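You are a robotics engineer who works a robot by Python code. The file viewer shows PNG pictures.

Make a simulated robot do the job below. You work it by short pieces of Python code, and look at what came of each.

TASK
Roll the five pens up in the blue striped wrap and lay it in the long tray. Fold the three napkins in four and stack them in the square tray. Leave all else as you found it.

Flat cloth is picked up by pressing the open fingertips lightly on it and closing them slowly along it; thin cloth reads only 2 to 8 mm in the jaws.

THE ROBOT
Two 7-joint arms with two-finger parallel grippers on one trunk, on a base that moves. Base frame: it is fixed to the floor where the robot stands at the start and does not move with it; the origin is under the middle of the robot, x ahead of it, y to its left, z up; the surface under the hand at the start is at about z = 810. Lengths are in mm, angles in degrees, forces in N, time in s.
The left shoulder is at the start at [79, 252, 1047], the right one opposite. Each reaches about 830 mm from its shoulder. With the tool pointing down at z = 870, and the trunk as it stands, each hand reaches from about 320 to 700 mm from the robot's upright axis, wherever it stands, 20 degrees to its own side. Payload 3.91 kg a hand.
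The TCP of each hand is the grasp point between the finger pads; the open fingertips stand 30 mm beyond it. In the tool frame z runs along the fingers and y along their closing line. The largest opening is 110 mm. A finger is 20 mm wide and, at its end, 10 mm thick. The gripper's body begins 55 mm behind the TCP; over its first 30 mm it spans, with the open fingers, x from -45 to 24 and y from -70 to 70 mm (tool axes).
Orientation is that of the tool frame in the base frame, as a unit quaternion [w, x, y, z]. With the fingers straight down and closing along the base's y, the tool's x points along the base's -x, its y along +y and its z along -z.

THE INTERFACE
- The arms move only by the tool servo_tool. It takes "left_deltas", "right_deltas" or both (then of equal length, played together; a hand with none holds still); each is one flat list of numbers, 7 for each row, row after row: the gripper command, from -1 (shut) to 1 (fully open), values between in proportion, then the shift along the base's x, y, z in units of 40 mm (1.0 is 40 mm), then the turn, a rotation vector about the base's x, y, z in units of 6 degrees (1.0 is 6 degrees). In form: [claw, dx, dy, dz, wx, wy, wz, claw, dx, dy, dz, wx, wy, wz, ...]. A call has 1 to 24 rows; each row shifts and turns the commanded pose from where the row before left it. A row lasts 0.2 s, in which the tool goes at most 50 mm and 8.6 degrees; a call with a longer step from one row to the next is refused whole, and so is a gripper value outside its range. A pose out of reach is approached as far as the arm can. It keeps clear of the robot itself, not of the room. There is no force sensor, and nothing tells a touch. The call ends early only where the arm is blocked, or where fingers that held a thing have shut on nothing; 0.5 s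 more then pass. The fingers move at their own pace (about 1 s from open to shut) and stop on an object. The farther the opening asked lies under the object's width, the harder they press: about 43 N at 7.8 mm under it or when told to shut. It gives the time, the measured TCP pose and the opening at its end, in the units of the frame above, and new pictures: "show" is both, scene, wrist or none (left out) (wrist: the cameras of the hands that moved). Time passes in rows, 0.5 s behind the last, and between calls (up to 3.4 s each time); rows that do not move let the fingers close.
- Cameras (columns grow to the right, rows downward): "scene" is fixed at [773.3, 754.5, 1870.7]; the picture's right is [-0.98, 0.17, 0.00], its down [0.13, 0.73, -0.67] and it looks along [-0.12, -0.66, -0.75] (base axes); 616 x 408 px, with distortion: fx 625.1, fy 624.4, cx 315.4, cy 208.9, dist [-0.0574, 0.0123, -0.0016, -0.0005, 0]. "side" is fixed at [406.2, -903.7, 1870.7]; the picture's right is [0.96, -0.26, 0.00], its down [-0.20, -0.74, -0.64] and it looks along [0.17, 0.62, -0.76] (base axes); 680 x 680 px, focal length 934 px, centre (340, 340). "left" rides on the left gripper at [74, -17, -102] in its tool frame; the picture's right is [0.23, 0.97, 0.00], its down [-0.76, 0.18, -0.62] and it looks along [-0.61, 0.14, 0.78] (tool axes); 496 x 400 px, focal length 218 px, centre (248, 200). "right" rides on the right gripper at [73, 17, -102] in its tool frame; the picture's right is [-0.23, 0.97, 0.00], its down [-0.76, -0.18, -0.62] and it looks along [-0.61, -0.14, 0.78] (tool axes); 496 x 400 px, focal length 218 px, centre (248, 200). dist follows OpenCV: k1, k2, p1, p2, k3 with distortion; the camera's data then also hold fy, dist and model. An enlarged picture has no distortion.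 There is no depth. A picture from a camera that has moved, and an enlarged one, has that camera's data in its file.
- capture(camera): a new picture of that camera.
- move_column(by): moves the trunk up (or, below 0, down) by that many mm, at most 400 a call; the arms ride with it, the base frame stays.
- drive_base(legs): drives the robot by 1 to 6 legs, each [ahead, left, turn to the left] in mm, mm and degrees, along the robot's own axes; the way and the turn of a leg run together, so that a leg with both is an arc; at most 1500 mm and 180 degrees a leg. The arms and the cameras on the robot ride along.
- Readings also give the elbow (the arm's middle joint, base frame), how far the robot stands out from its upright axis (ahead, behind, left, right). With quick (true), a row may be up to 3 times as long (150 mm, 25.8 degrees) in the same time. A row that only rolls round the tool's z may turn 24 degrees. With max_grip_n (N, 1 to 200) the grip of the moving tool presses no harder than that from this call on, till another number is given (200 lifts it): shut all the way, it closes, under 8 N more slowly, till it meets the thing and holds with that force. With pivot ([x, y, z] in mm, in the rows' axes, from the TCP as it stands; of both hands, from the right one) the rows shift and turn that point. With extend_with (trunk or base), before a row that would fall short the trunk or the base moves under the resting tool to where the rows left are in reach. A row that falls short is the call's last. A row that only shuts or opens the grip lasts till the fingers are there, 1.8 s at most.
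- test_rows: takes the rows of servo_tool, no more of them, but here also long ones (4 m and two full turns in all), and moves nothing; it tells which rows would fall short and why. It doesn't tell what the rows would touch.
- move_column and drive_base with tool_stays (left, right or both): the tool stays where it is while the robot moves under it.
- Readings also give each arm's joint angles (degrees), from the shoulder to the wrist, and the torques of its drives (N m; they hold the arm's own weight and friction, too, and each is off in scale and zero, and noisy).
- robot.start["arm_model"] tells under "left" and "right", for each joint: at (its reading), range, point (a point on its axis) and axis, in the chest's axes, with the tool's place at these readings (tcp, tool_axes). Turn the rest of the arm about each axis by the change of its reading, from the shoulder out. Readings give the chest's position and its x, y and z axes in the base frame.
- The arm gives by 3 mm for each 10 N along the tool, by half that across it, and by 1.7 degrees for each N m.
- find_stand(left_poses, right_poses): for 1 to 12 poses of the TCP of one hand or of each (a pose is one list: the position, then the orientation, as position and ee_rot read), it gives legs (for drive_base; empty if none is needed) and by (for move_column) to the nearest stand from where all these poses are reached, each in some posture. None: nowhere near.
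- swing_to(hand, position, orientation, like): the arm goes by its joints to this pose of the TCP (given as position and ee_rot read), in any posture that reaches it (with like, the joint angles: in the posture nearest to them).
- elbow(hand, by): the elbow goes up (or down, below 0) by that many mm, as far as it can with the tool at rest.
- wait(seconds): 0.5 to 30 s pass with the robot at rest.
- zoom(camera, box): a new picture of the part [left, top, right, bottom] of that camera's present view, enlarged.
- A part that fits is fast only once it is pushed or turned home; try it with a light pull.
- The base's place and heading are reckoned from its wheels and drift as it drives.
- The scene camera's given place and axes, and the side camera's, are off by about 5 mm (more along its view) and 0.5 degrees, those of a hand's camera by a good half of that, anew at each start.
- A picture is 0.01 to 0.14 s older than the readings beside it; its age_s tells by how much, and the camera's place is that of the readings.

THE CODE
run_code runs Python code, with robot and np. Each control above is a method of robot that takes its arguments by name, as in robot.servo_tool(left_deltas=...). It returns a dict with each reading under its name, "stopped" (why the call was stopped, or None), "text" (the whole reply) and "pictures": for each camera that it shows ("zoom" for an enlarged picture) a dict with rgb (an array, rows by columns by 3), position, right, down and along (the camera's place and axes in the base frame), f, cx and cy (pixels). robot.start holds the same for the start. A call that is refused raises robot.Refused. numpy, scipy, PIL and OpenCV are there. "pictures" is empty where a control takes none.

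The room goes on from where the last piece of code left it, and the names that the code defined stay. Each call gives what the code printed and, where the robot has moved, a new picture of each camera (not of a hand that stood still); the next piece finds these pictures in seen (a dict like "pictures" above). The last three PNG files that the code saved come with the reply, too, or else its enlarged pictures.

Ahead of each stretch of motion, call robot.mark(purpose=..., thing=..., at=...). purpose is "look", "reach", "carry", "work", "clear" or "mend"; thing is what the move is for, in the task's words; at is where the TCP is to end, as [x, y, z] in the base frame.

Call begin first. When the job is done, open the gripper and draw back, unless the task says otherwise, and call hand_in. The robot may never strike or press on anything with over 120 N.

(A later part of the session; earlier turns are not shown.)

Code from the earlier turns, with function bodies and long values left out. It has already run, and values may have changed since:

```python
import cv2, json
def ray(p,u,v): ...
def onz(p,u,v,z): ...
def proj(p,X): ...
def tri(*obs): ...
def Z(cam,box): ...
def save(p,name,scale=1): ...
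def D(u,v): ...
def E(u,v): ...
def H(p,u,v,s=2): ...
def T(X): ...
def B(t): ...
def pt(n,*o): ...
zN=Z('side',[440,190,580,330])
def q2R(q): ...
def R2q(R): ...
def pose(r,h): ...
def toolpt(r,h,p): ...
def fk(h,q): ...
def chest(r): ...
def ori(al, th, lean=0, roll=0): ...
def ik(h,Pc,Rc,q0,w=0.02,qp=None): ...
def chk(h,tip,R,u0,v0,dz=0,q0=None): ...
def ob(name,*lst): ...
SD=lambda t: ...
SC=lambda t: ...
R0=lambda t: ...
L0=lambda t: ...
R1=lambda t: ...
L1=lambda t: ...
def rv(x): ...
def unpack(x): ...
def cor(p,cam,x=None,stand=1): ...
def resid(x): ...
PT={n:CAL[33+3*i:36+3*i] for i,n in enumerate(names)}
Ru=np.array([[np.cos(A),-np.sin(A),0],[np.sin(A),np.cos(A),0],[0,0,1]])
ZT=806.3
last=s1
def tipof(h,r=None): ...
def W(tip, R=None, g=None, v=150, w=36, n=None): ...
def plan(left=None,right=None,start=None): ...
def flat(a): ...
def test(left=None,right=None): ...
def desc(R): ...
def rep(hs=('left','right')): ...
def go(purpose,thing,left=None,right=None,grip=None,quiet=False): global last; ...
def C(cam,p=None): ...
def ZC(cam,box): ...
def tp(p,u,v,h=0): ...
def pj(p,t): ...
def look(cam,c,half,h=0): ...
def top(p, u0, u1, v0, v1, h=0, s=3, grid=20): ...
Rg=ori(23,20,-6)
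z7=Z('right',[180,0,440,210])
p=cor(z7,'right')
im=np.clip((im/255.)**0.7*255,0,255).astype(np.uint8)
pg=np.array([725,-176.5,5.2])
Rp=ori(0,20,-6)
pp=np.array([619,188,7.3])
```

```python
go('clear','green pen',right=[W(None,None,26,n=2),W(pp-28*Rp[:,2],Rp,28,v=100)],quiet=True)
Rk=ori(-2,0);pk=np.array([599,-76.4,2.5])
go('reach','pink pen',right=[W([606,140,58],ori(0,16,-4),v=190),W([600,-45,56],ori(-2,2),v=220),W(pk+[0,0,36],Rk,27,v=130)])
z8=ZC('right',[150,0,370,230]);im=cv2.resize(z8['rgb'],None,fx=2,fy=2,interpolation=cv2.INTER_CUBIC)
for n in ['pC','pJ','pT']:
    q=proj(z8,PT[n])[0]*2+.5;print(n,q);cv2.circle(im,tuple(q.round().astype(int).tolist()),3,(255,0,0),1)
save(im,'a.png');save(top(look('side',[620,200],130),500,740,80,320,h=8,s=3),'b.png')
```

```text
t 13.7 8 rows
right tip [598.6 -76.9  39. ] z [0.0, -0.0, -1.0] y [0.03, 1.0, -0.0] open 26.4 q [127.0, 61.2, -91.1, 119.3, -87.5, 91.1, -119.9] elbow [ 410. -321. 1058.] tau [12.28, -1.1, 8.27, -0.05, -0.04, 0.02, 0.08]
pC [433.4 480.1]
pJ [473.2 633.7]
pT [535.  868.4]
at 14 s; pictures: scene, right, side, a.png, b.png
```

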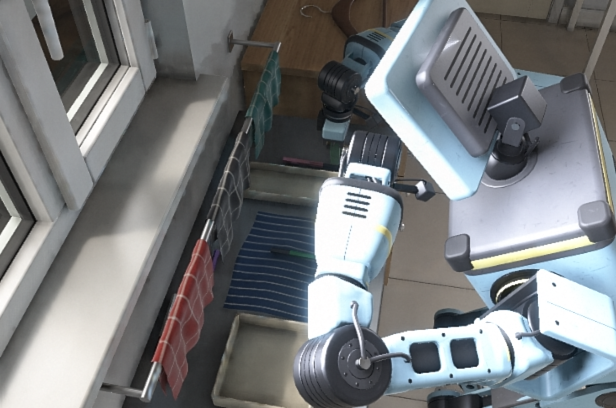

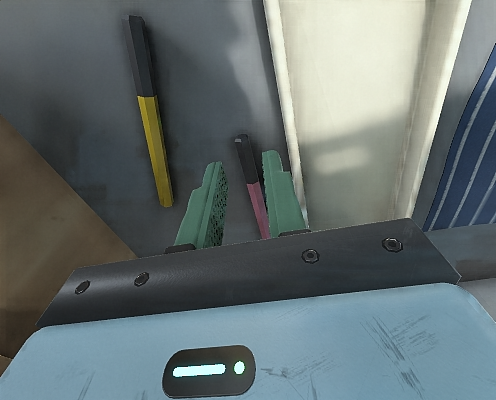

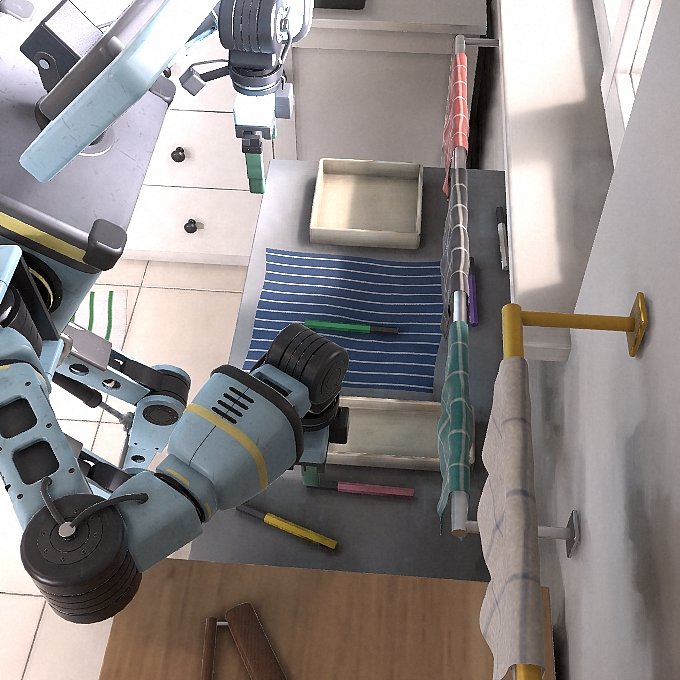

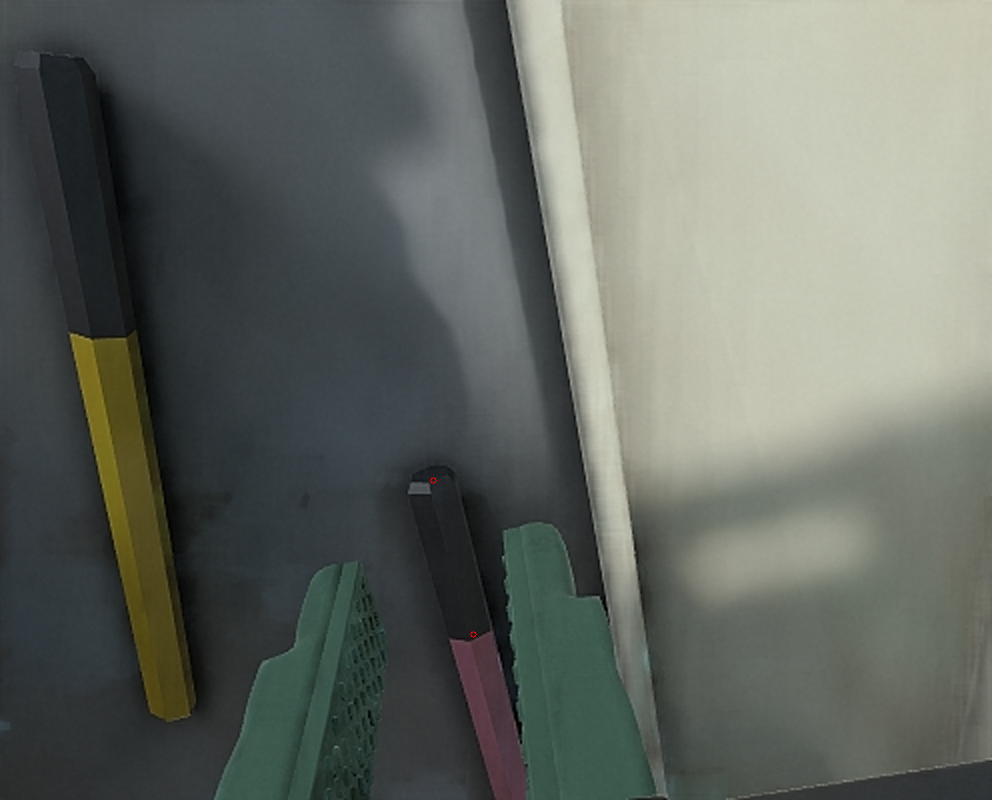

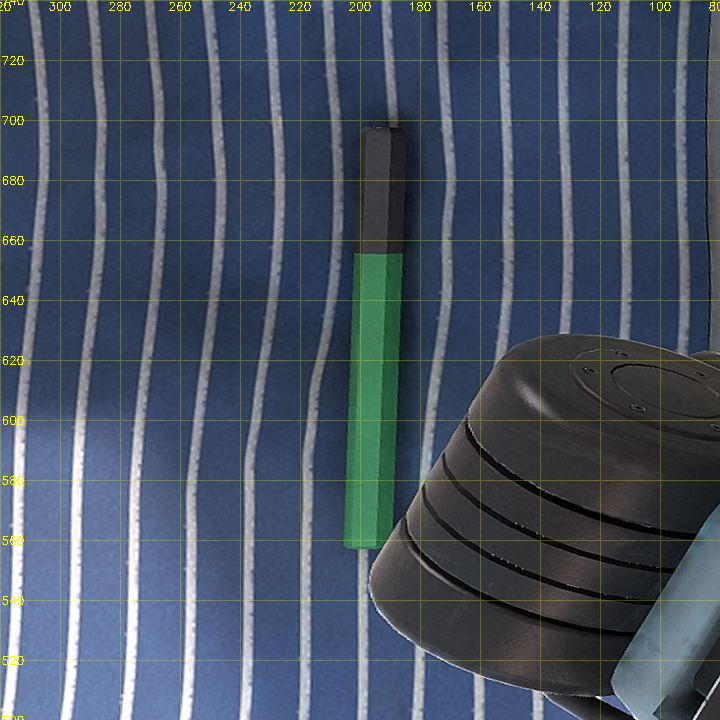

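```python
pk=np.array([598.5,-76.6,2.6])
go('reach','pink pen',right=[W(pk+[0,0,8],Rk,26,v=90),W(pk,Rk,26,v=40),W(None,None,0,n=1),W(None,None,0,n=2)],grip=25)
if last['right_opening']>8:
    Rk2=ori(-2,0)
    go('carry','pink pen',right=[W(pk+[0,0,36],Rk,v=120),W([585,-30,56],v=180),W([549,165,50],Rk2,v=220),W([547,207,24],Rk2,v=130)])
    z9=ZC('right',[150,60,370,250]);save(z9,'a.png',2);zs=look('side',[620,200],110);zl=look('left',[620,200],110)
    save(np.hstack([top(p,510,730,130,270,h=8,s=3) for p in(zs,zl,z9)]),'b.png')
```

```text
t 15.8 6 rows
right tip [598.8 -76.3   2.8] z [0.0, -0.01, -1.0] y [0.03, 1.0, -0.01] open 11.3 q [122.8, 60.9, -92.8, 119.3, -92.0, 87.6, -119.7] elbow [ 412. -320. 1044.] tau [12.23, -0.11, 8.3, 0.02, 0.04, -0.03, 0.04]
t 18.4 10 rows
right tip [546.6 206.7  23.6] z [-0.0, 0.0, -1.0] y [0.04, 1.0, 0.0] open 11.3 q [126.3, 15.2, -92.6, 111.8, -87.6, 87.0, -81.0] elbow [ 553. -102. 1063.] tau [14.56, 0.28, 8.95, -0.2, 0.07, -0.07, -0.04]
at 18 s; pictures: scene, right, side, a.png, b.png
```

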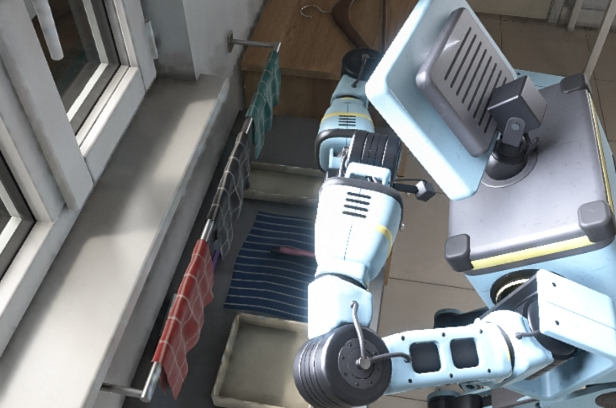

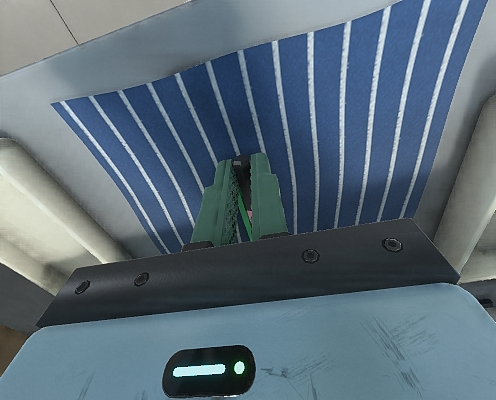

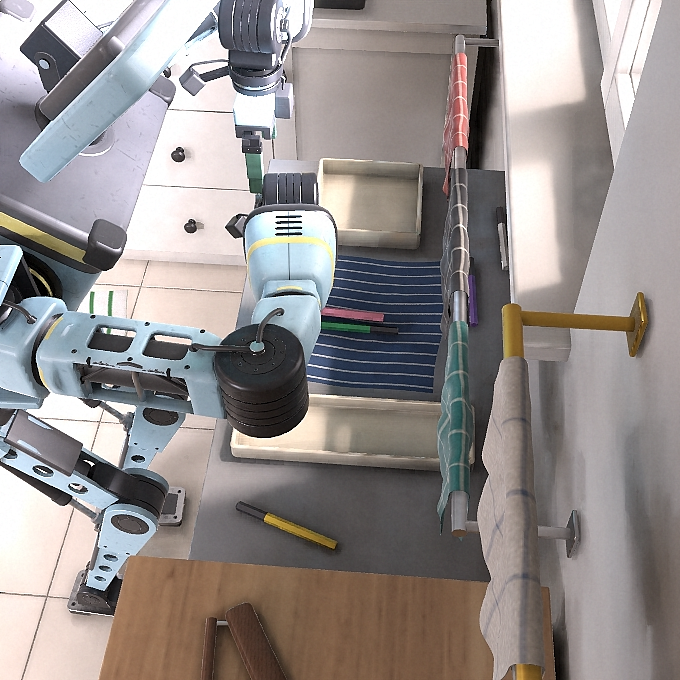

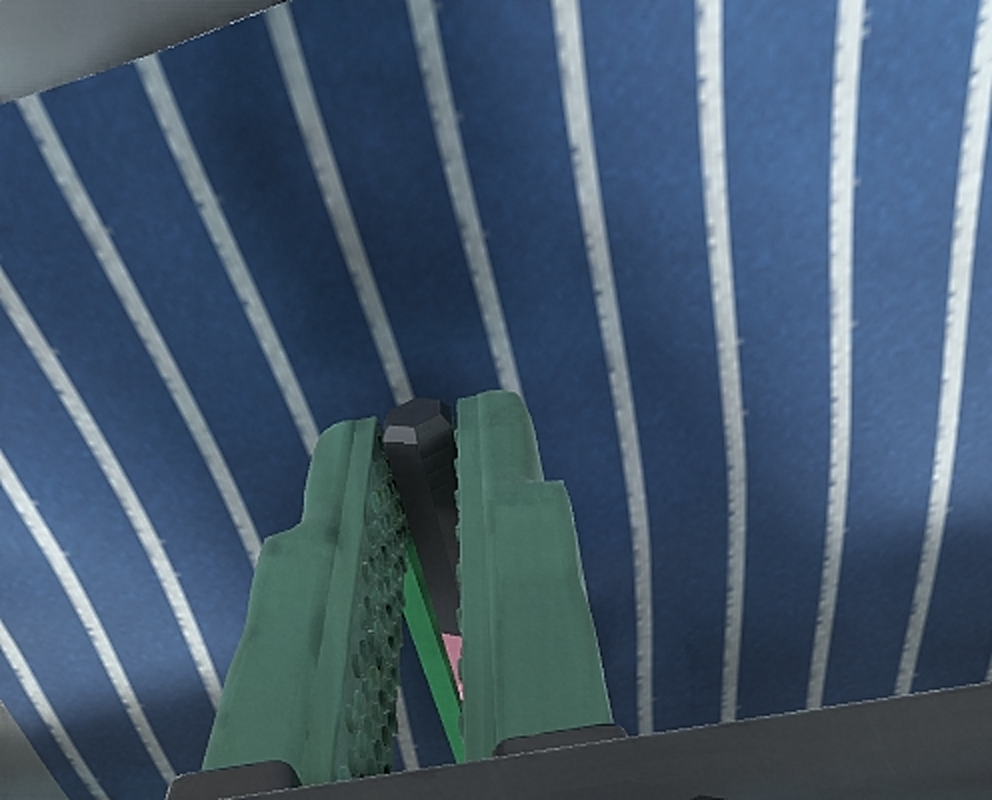

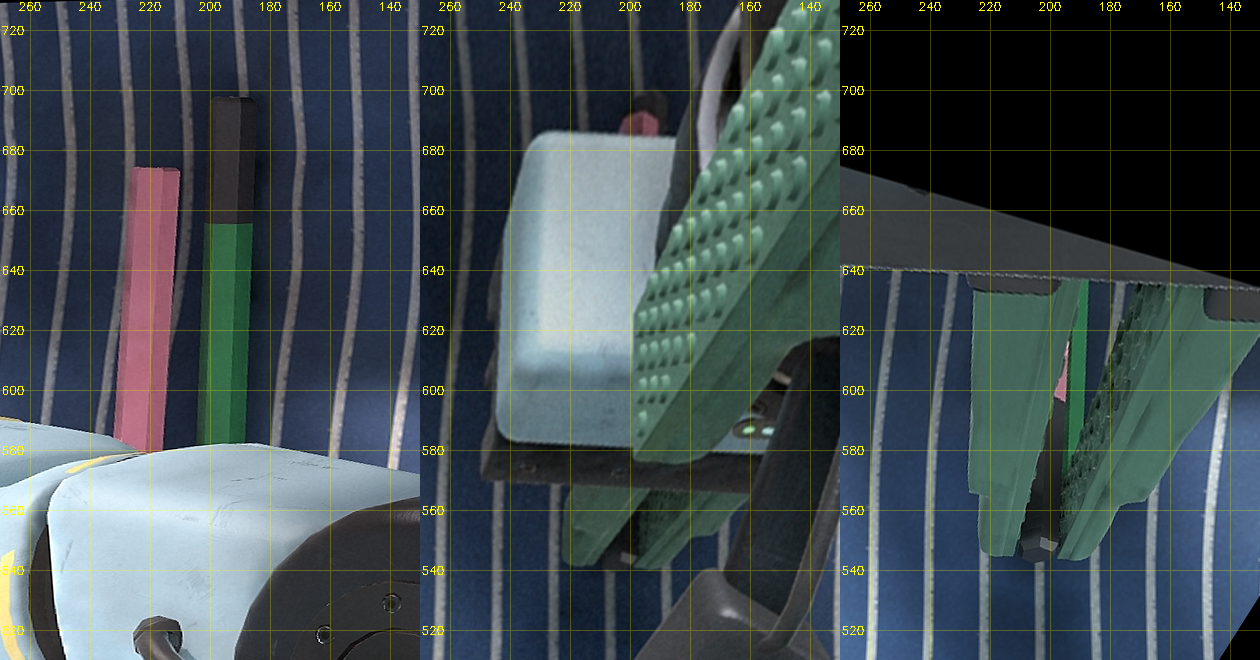

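```python
pp=np.array([544.5,212.8,4.3])
go('carry','pink pen',right=[W(pp+[0,1,10],v=60),W(pp,v=35)],quiet=True);rep(['right'])
go('clear','pink pen',right=[W(None,None,20,n=2),W(pp+[0,0,30],None,21,v=90)],quiet=True)
Ry=ori(-19.5,0);py=np.array([513,-120.2,2.6])
go('reach','yellow pen',right=[W([540,165,58],ori(-4,0),v=190),W([516,-90,56],ori(-18,0),v=230),W(py+[0,0,34],Ry,30,v=130)])
z8=ZC('right',[150,0,370,230]);im=cv2.resize(z8['rgb'],None,fx=2,fy=2,interpolation=cv2.INTER_CUBIC)
for n in ['yC','yJ','yT']:
    q=proj(z8,PT[n])[0]*2+.5;print(n,q);cv2.circle(im,tuple(q.round().astype(int).tolist()),3,(255,0,0),1)
save(im,'a.png');zs=look('side',[620,200],110);zl=look('left',[620,200],110)
save(np.hstack([top(p,510,730,130,270,h=8,s=3) for p in(zs,zl)]),'b.png')
```

```text
right tip [545.2 213.2   4.7] z [-0.0, 0.0, -1.0] y [0.04, 1.0, 0.0] open 11.3 q [124.6, 14.0, -94.1, 111.1, -89.9, 85.8, -80.5] elbow [ 554.  -95. 1053.] tau [14.91, 0.4, 8.95, 0.2, -0.01, -0.09, 0.04]
t 23.2 9 rows
right tip [ 512.4 -120.8   36.6] z [-0.0, 0.0, -1.0] y [0.33, 0.94, 0.0] open 29.6 q [128.2, 78.2, -91.7, 135.5, -86.9, 91.4, -103.3] elbow [ 321. -364. 1053.] tau [8.03, -1.07, 7.3, -0.7, -0.01, -0.03, 0.04]
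yC [436.4 485.4]
yJ [475.7 640.2]
yT [536.9 875.6]
at 23 s; pictures: scene, right, side, a.png, b.png
```

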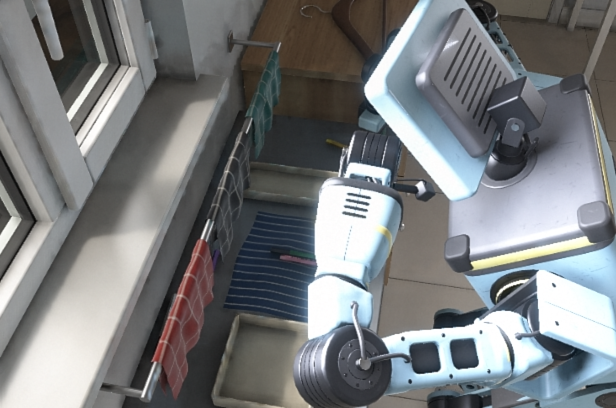

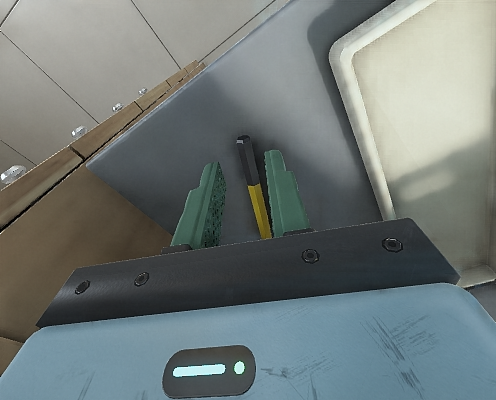

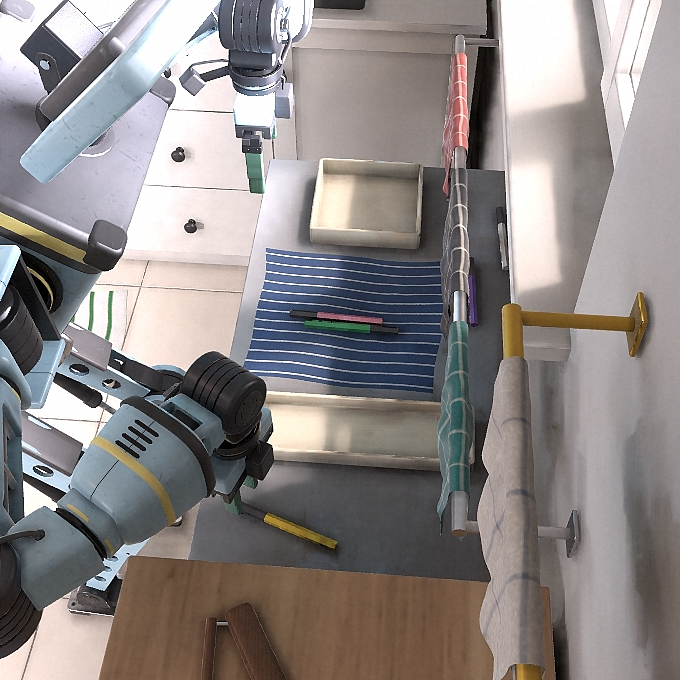

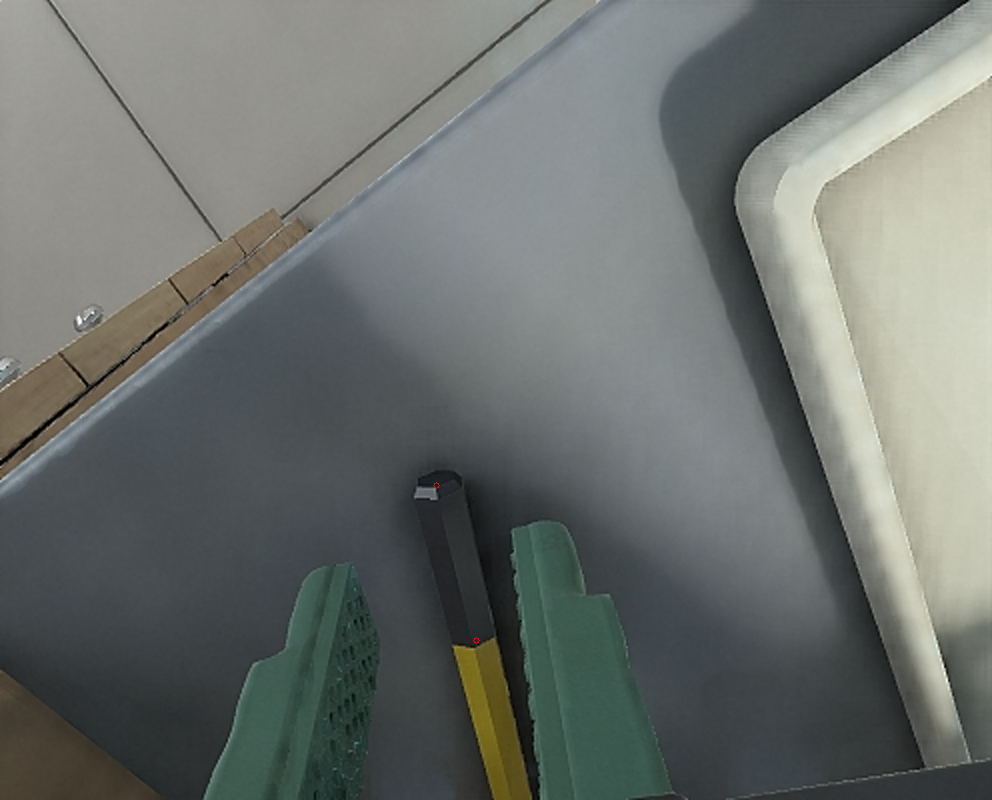

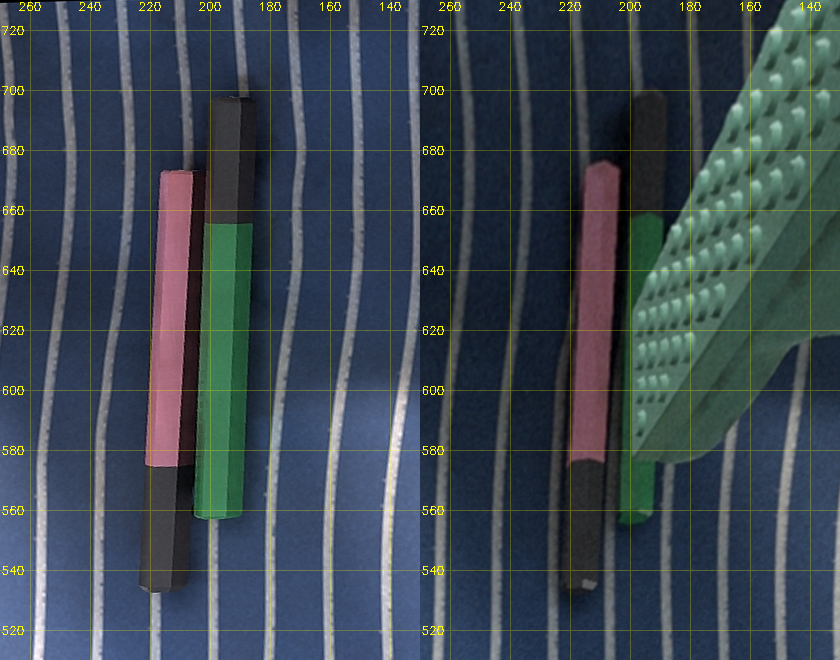

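```python
py=np.array([513.3,-120.0,2.6])
go('reach','yellow pen',right=[W(py+[0,0,8],Ry,27,v=90),W(py,Ry,26,v=40),W(None,None,0,n=1),W(None,None,0,n=2)],grip=25)
if last['right_opening']>8:
    pp=np.array([544.5,182.6,4.2])
    go('carry','yellow pen',right=[W(py+[0,0,36],Ry,v=120),W([518,-75,56],ori(-17,0),v=180),W([542,140,50],ori(-2,0),v=220),W(pp+[0,-3,22],v=130),W(pp+[0,-0.5,7],v=70),W(pp,v=35)])
    save(ZC('right',[150,60,370,250]),'a.png',2)
```

```text
t 25.1 6 rows
right tip [ 513.  -119.4    2.6] z [-0.0, -0.0, -1.0] y [0.33, 0.94, -0.0] open 11.3 q [123.6, 77.6, -93.9, 135.4, -92.5, 87.7, -102.6] elbow [ 325. -363. 1044.] tau [8.55, -0.32, 7.35, 0.19, 0.04, -0.02, 0.01]
t 28.0 12 rows
right tip [544.5 182.9   4.2] z [0.0, 0.0, -1.0] y [0.04, 1.0, 0.0] open 11.3 q [124.5, 19.2, -94.2, 115.6, -90.7, 86.0, -81.6] elbow [ 548. -125. 1052.] tau [14.76, -0.41, 8.56, -0.12, -0.05, -0.08, 0.0]
at 28 s; pictures: scene, right, side, a.png
```

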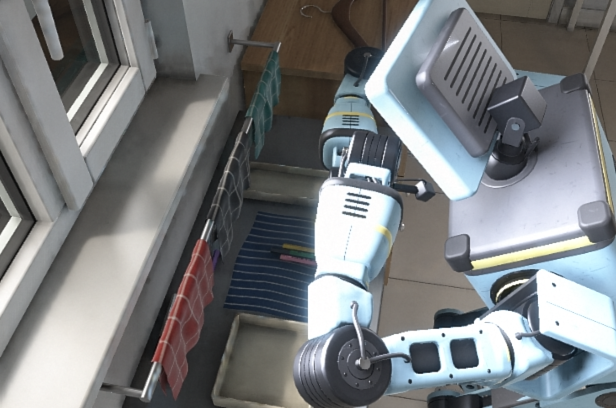

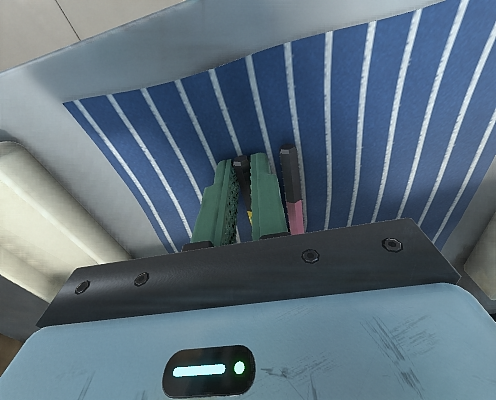

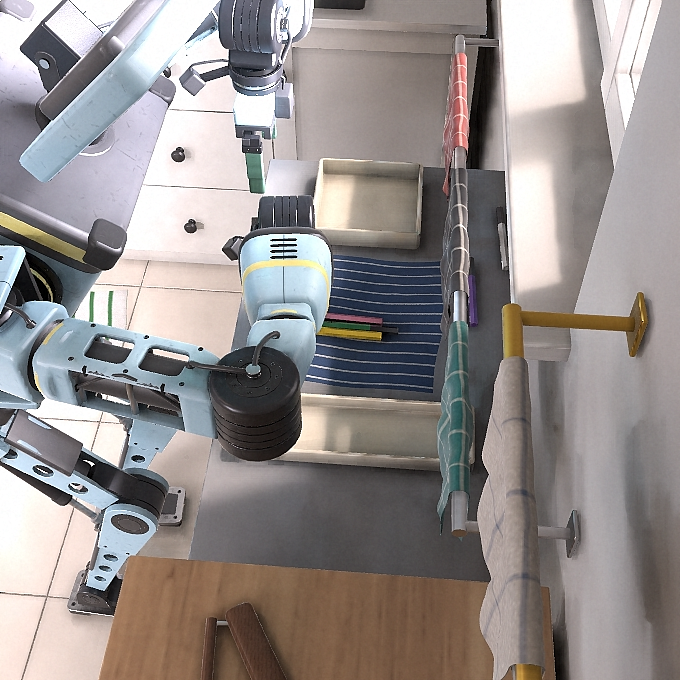

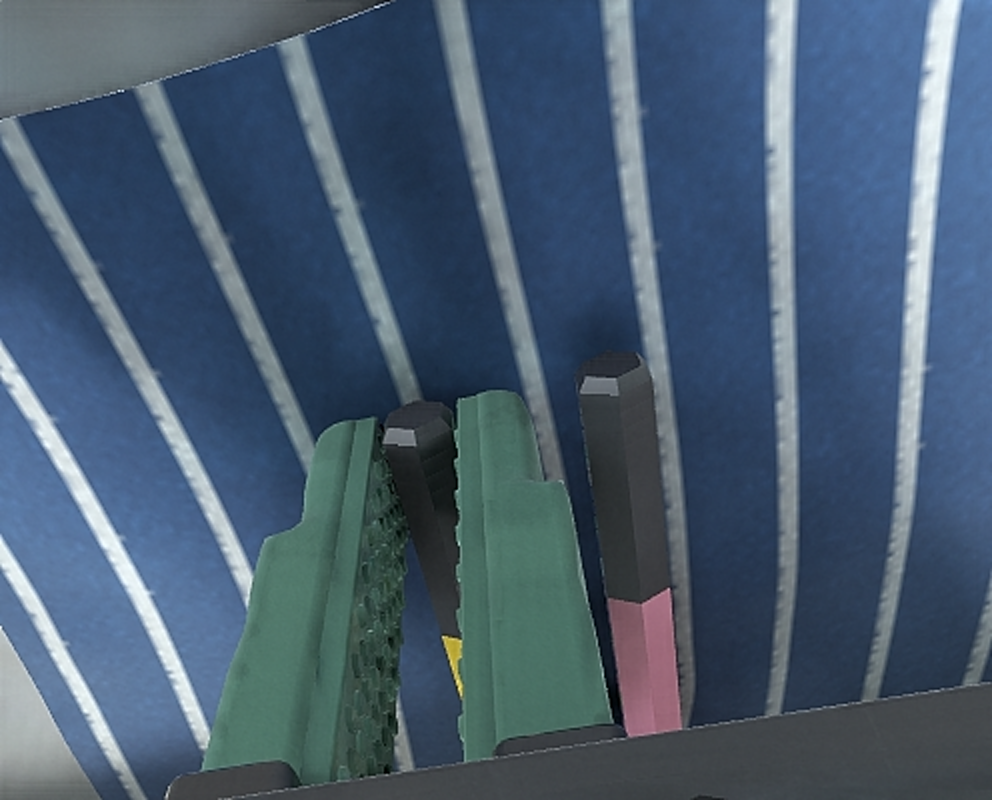

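```python
Ru1=ori(55,48);du=np.array([np.cos(np.radians(55)),np.sin(np.radians(55)),0])
pu=np.array([807.7,297,9.0])+du*7
path=[W(None,None,19,n=2),W(pp+[0,0,30],None,20,v=90),W([640,180,52],ori(30,30),45,v=170),W(pu-du*100+[0,0,24],Ru1,62,v=170),W(pu+[0,0,18],Ru1,62,v=110)]
test(right=path+[W(pu)])
print(chk('right',pu+[0,0,ZT],Ru1,142.6,207))
```

```text
20 rows every row is in reach
(array([ 123.,   11., -105.,   74.,  -98.,   28., -165.]), np.float64(0.1), array([ 554.,  -82., 1036.]))
at 28 s; pictures: scene, side
```

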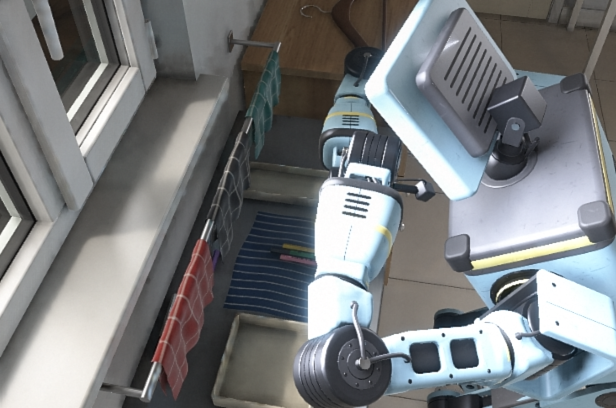

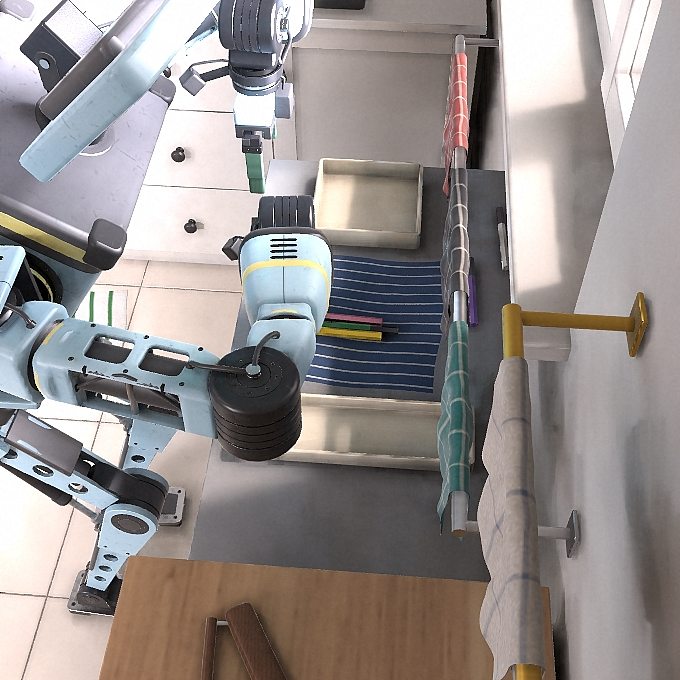

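```python
go('clear','yellow pen',right=path[:2],quiet=True)
go('reach','purple pen',right=[path[2],path[3],W(pu-du*32+[0,0,19],Ru1,62,v=110)])
save(Z('side',[330,160,530,360]),'a.png');save(Z('right',[130,60,380,260]),'b.png',2)
```

```text
t 32.8 14 rows
right tip [793.4 276.7  28.1] z [0.43, 0.61, -0.67] y [-0.82, 0.57, -0.0] open 62.6 q [119.4, 18.8, -96.1, 84.4, -107.2, 35.6, -160.9] elbow [ 548. -124. 1023.] tau [18.54, 0.25, 9.41, 0.35, -0.18, -0.7, 0.05]
at 34 s; pictures: scene, right, side, a.png, b.png
```

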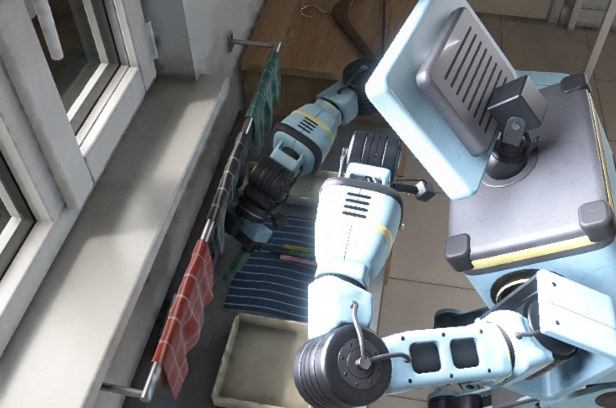

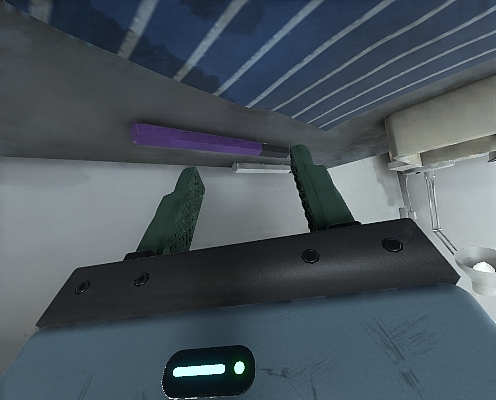

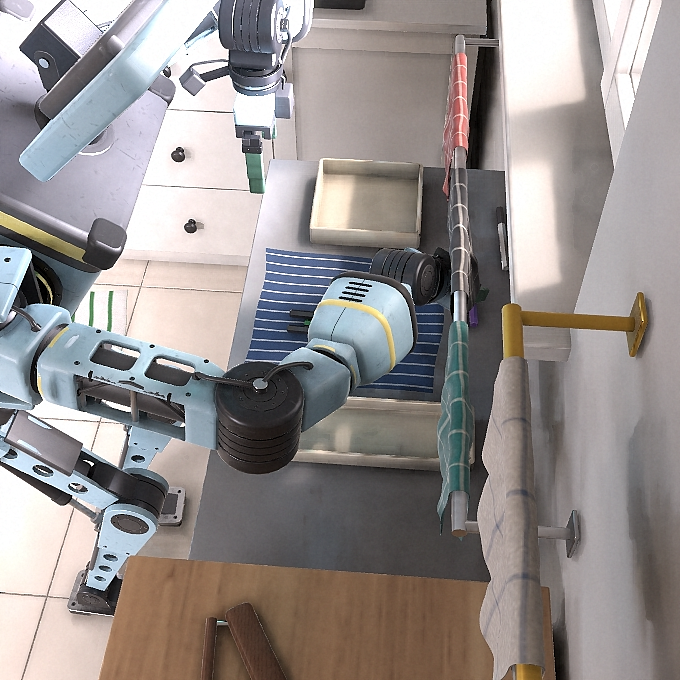

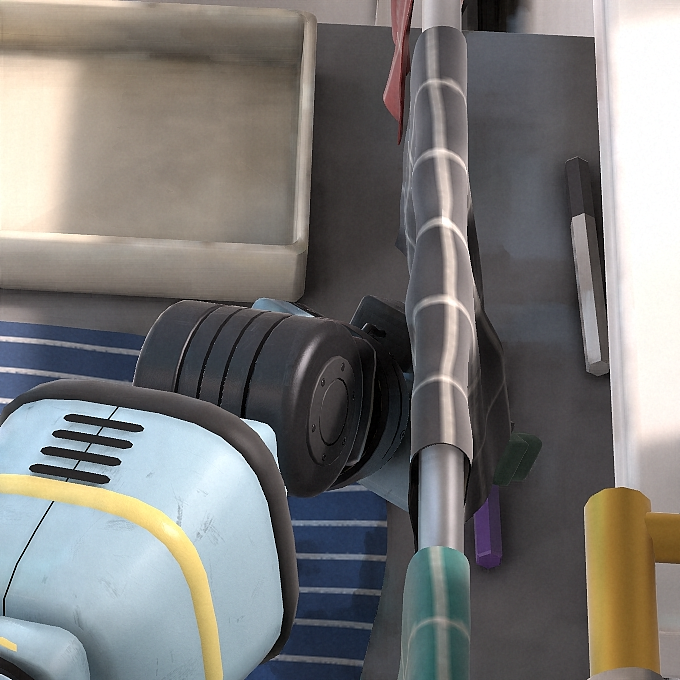

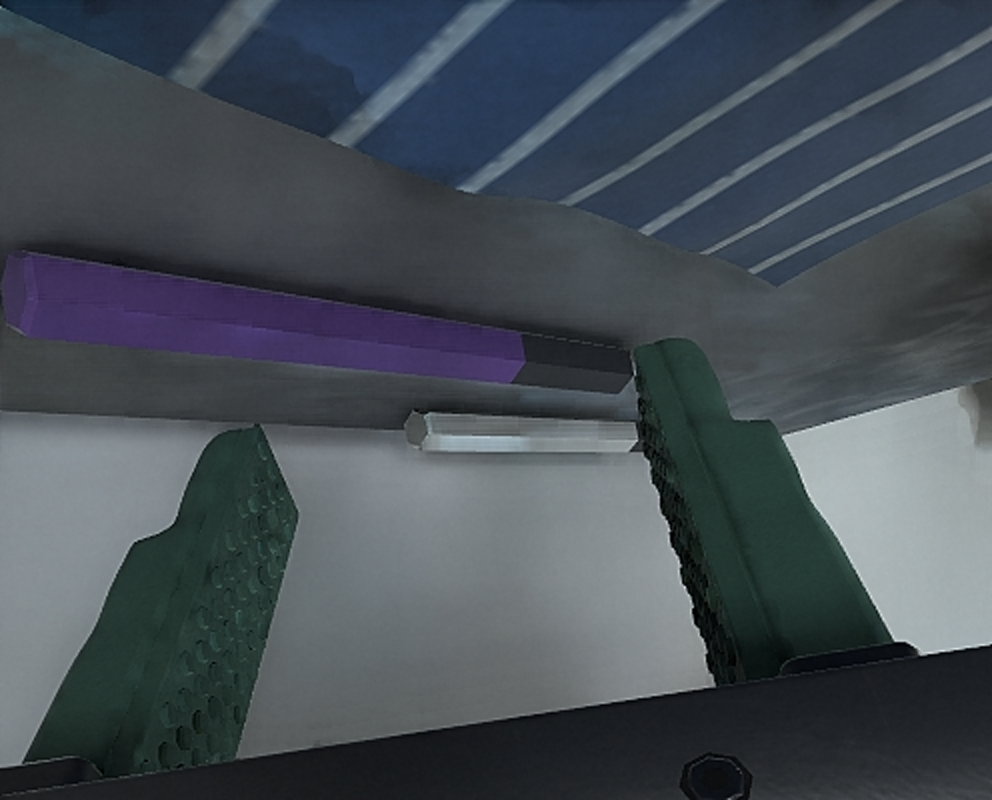

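```python
zp=cor(Z('right',[130,60,380,260]),'right')
for n,uv in [('uT',(14,294)),('uC',(628,371)),('wT',(416,430))]:
    print(n,proj(zp,PT[n])[0]*2+.5,uv)
zsn=cor(zN,'side')
for n,a,b in [('uT',(14,294),(163,652)),('wT',(416,430),(320,378))]:
    X,e=tri(H(zp,*a),(zsn,)+b);print(n,T(X)-[0,0,ZT],e)
print('white L',tp(zsn,291,92,7.2),'white R',tp(zsn,320,378,7.2))
for uv in [(5,410),(200,422),(390,429),(800,431),(950,392)]: print('wall foot',tp(*H(zp,*uv),0))
```

```text
uT [ 17.6 294.9] (14, 294)
uC [620.7 375.2] (628, 371)
wT [417.6 432. ] (416, 430)
uT [809.1 214.5   7.7] [0.5, 0.5]
wT [861.2 337.2   6.5] [0.6, 0.6]
white L [855.3 473.7   7.2] white R [860.9 337.2   7.2]
wall foot [882.9 237.7   0. ]
wall foot [884.1 284.    0. ]
wall foot [881.1 345.5   0. ]
wall foot [849.2 575.1   0. ]
wall foot [786.6 583.2   0. ]
at 34 s; pictures: 071_zoom.png
```

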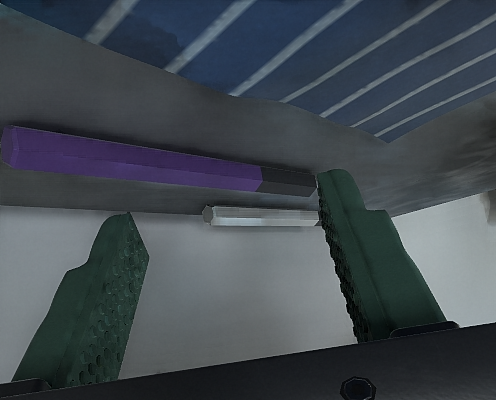

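```python
pu=np.array([806.8,297,8.6])+du*7
go('reach','purple pen',right=[W(pu-du*4+[0,0,16],Ru1,62,v=80),W(pu,Ru1,60,v=45),W(None,None,8,n=6),W(None,None,0,n=1)],grip=25)
save(Z('side',[380,160,580,360]),'a.png');save(Z('right',[130,20,380,220]),'b.png',2)
```

```text
t 37.3 11 rows
right tip [811.1 303.2  12.2] z [0.43, 0.61, -0.67] y [-0.82, 0.57, -0.0] open 12.8 q [117.3, 12.8, -95.9, 75.3, -104.5, 34.1, -165.8] elbow [ 553.  -89. 1011.] tau [15.59, -0.82, 6.11, -0.04, 0.21, 0.25, 0.07]
at 37 s; pictures: scene, right, side, a.png, b.png
```

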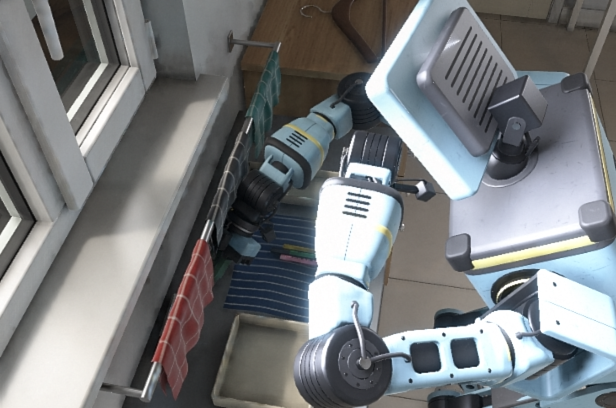

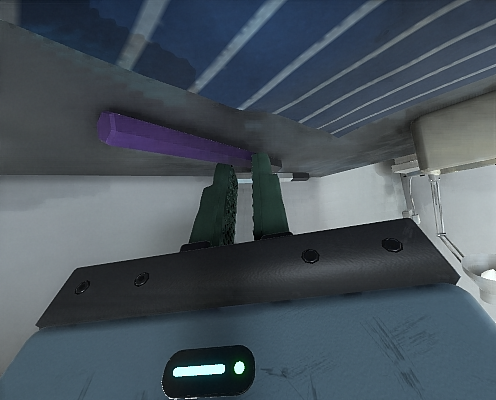

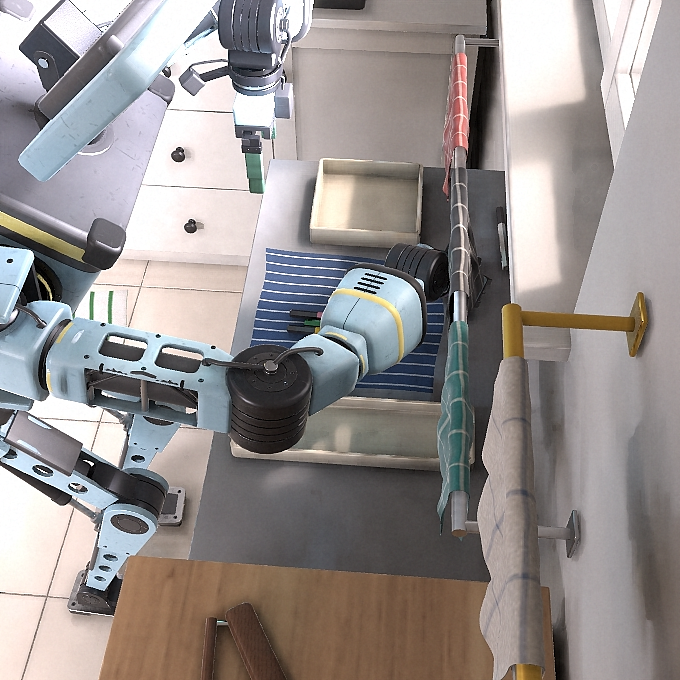

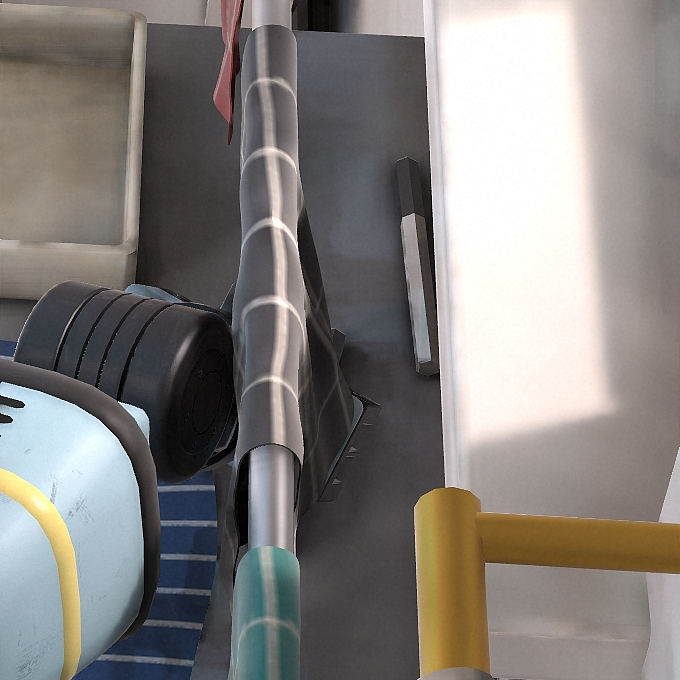

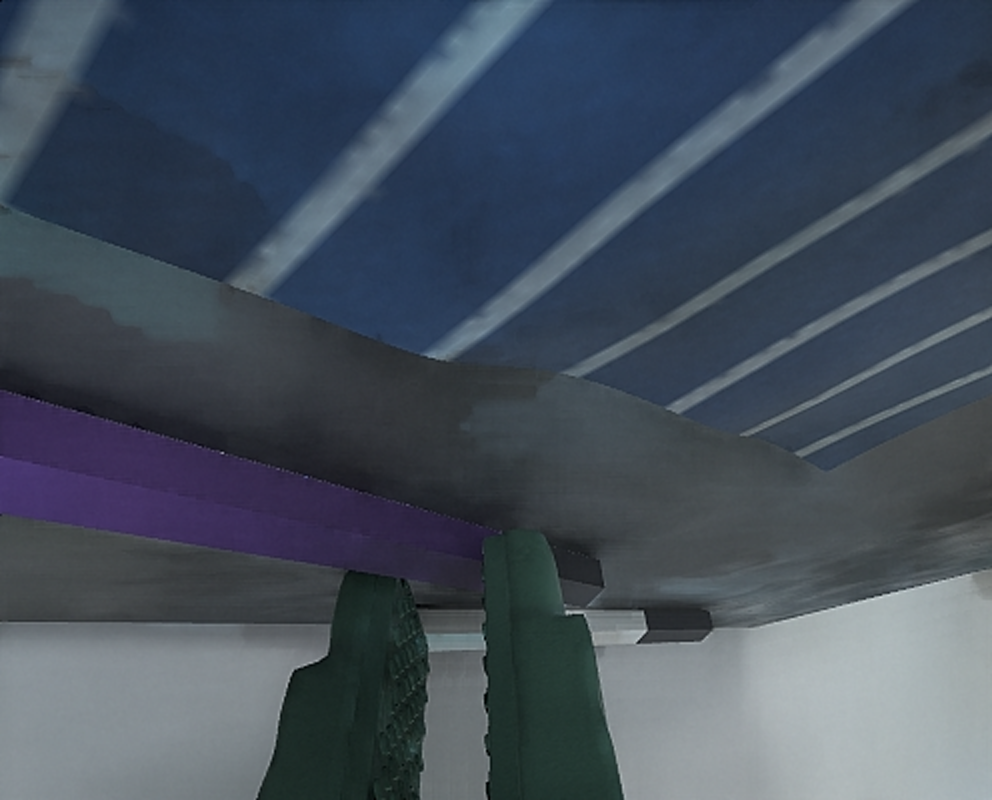

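```python
zp=ZC('right',[80,70,330,270]);save(zp,'a.png',2)
p=C('right')
print(tp(p,104,127,7.2),tp(p,279,165,7.2))
P,R=tipof('right')
for s in(-1,1): print([ (P+R@np.array([x,s*6.4,0])).round(1) for x in(-10,10)])
```

```text
[790.6 217.4   7.2] [812.7 350.6   7.2]
[array([820.2, 305. ,  19.7]), array([812.6, 294.1,   4.8])]
[array([809.7, 312.3,  19.7]), array([802.1, 301.4,   4.8])]
at 37 s; pictures: a.png
```

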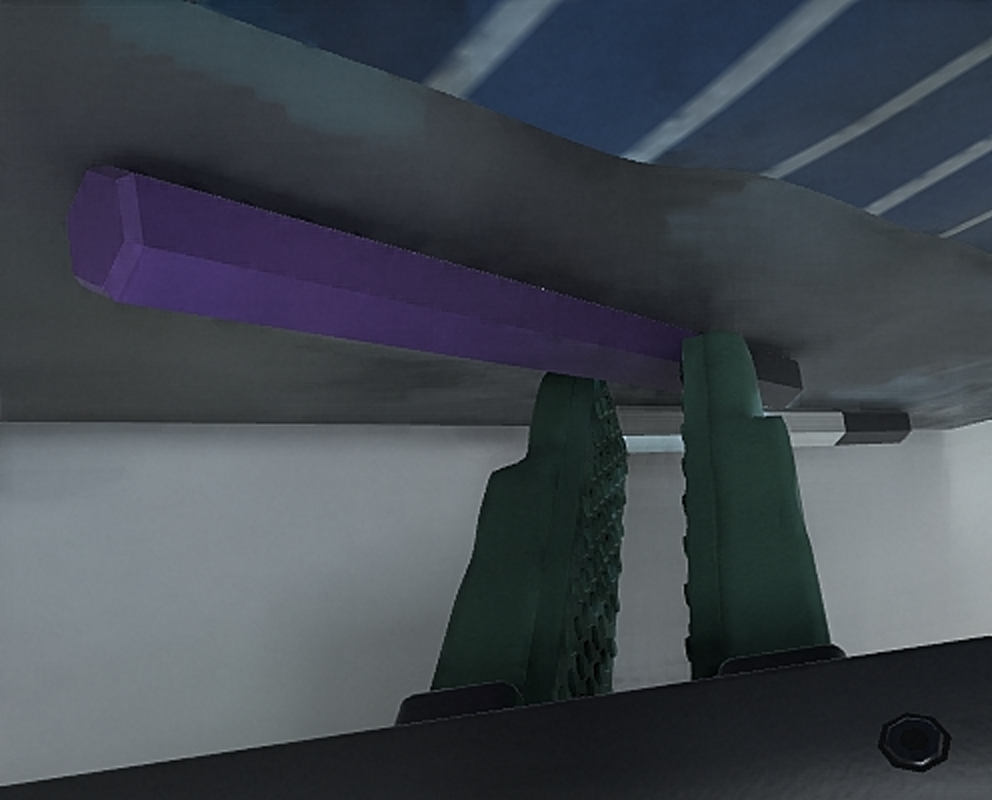

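```python
for al,ln in [(62,0),(65,0),(65,-5),(68,-5),(68,0)]:
    Rr=ori(al,47,ln);print(al,ln,chk('right',np.array([783,262,8.6+ZT]),Rr,142.6,207,q0=last['right_joint angles']))
Ru2=ori(65,47,-3);d2=np.array([np.cos(np.radians(65)),np.sin(np.radians(65)),0])
pa=np.array([796.5,252,10])+d2*5;pb=np.array([780,254.7,8.6])+d2*7
path=[W([810,302,11],None,46,n=3),W(pa,Ru2,46,v=90),W(pb,None,20,v=30),W(None,None,0,n=2),W(None,None,0,n=1)]
test(right=path)
```

```text
62 0 (array([ 128.,   19., -112.,   85.,  -90.,   23., -172.]), np.float64(8.0), array([ 546., -126., 1064.]))
65 0 (array([ 129.,   19., -114.,   86.,  -90.,   21., -172.]), np.float64(20.0), array([ 545., -125., 1071.]))
65 -5 (array([ 133.,   17., -120.,   86.,  -90.,   18., -172.]), np.float64(7.8), array([ 546., -115., 1089.]))
68 -5 (array([ 135.,   16., -122.,   87.,  -90.,   15., -172.]), np.float64(19.2), array([ 545., -113., 1097.]))
68 0 (array([ 131.,   18., -116.,   87.,  -90.,   19., -172.]), np.float64(32.0), array([ 545., -124., 1078.]))
12 rows right hand would fall short: row 5, 6 (row 5: joint 7 at its end (1 is at the shoulder); short by 12.0 mm and 3.0 degrees; another posture of the arm reaches the last pose; with extend_with the robot looks for a place from which the rows are in reach)
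at 37 s; pictures: scene, side
```

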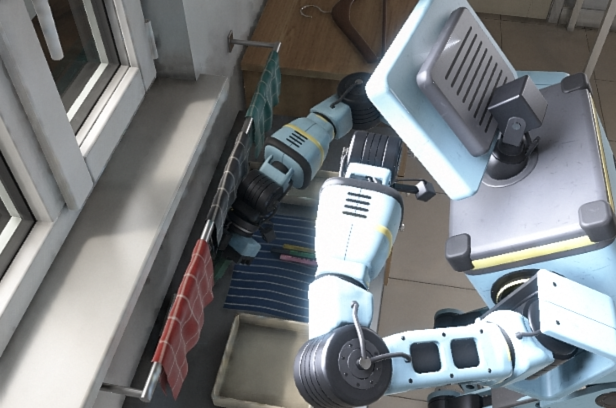

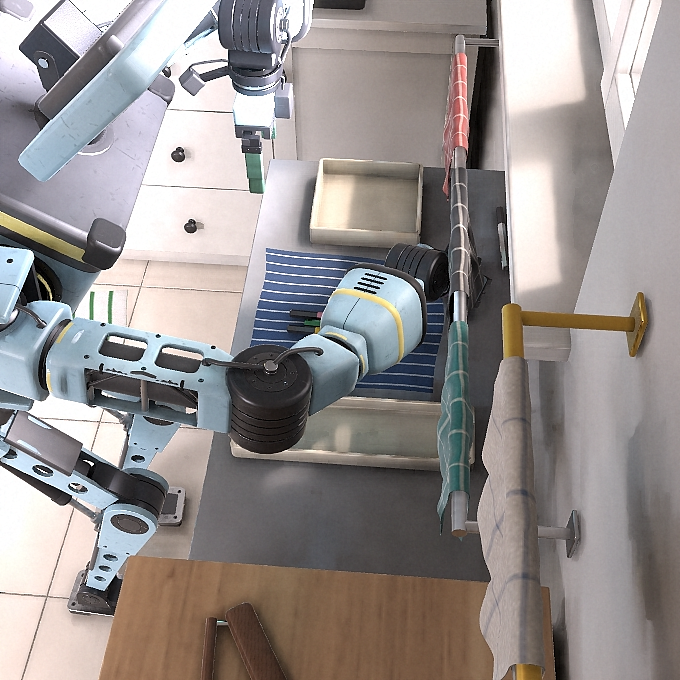

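```python
cp,cR=chest(last);cpT=T(cp);cRT=Ru@cR
def ikT(h,tip,R,q0=None):
    P=np.array(tip,float)+[0,0,ZT]-30*R[:,2];cp_,cR_=chest(last);cp_=T(cp_);cR_=Ru@cR_
    q,e=ik(h,cR_.T@(P-cp_),cR_.T@R,last[h+'_joint angles'] if q0 is None else q0)
    _,_,pts,axs=fk(h,q);return q,e,[cp_+cR_@x-[0,0,ZT] for x in pts],[cR_@a for a in axs]
def railgap(pts,axs):
    w=pts[5];d=np.array([768.5-w[0],0,219.5-w[2]]);n=d/np.linalg.norm(d);a=abs(axs[5]@n)
    return np.linalg.norm(d)-9-(35*a+37*np.sqrt(1-a*a)+6)
for al in(60,65):
  for th in(25,32,40):
    for ln in(-8,-14):
        q,e,pts,axs=ikT('right',[783,260,8],ori(al,th,ln));q2,e2,pts2,axs2=ikT('right',[798,257,9],ori(al,th,ln))
        print(al,th,ln,q.round(),round(e,1),'gap',round(railgap(pts,axs)),round(railgap(pts2,axs2)))
q,e,pts,axs=ikT('right',*tipof('right'));print('now',q.round(),railgap(pts,axs))
```

```text
60 25 -8 [ 130.    8. -108.   75.  -90.   52. -172.] 0.9 gap -3 -9
60 25 -14 [ 130.    8. -108.   79. -100.   53. -166.] 0.0 gap 17 1
60 32 -8 [ 128.   13. -105.   81.  -97.   46. -169.] 0.0 gap 11 -3
60 32 -14 [ 131.   12. -110.   84. -104.   45. -162.] 0.0 gap 31 15
60 40 -8 [ 129.   16. -109.   85. -102.   35. -164.] 0.0 gap 28 12
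60 40 -14 [ 129.   16. -111.   88. -113.   36. -156.] 0.0 gap 49 33
65 25 -8 [ 133.    9. -111.   79.  -90.   48. -172.] 17.9 gap 10 3
65 25 -14 [ 136.    7. -116.   79.  -90.   45. -172.] 1.6 gap 13 7
65 32 -8 [ 134.   12. -114.   82.  -90.   38. -172.] 11.3 gap 15 8
65 32 -14 [ 131.   12. -111.   83. -100.   42. -170.] 0.0 gap 23 11
65 40 -8 [ 135.   14. -119.   85.  -90.   26. -172.] 4.6 gap 22 16
65 40 -14 [ 132.   15. -115.   87. -105.   30. -165.] 0.0 gap 38 21
now [ 123.   12. -105.   75.  -99.   28. -163.] 14.136121231460834
at 37 s; pictures: none, as the robot has not moved
```

```python
Ru2=ori(59,42,-5);d2=np.array([np.cos(np.radians(59)),np.sin(np.radians(59)),0])
pa=np.array([793.5,243,10.2])+d2*5;pb=np.array([774,246,9.0])+d2*6
for p_ in(pa,pb):
    q,e,pts,axs=ikT('right',p_,Ru2);print(q.round(),e,railgap(pts,axs))
path=[W([810,302,11.5],None,44,n=3),W(pa,Ru2,42,v=90),W(pb,None,24,v=30),W(pb-[0,0,.5],None,0,n=2),W(None,None,0,n=1)]
test(right=path)
```

```text
[ 126.   19. -107.   83.  -97.   34. -170.] 0.04598397447964935 11.709185562119046
[ 128.   19. -108.   88. -102.   33. -163.] 0.026253074916612232 31.364837702655336
13 rows every row is in reach
at 37 s; pictures: scene, side
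```

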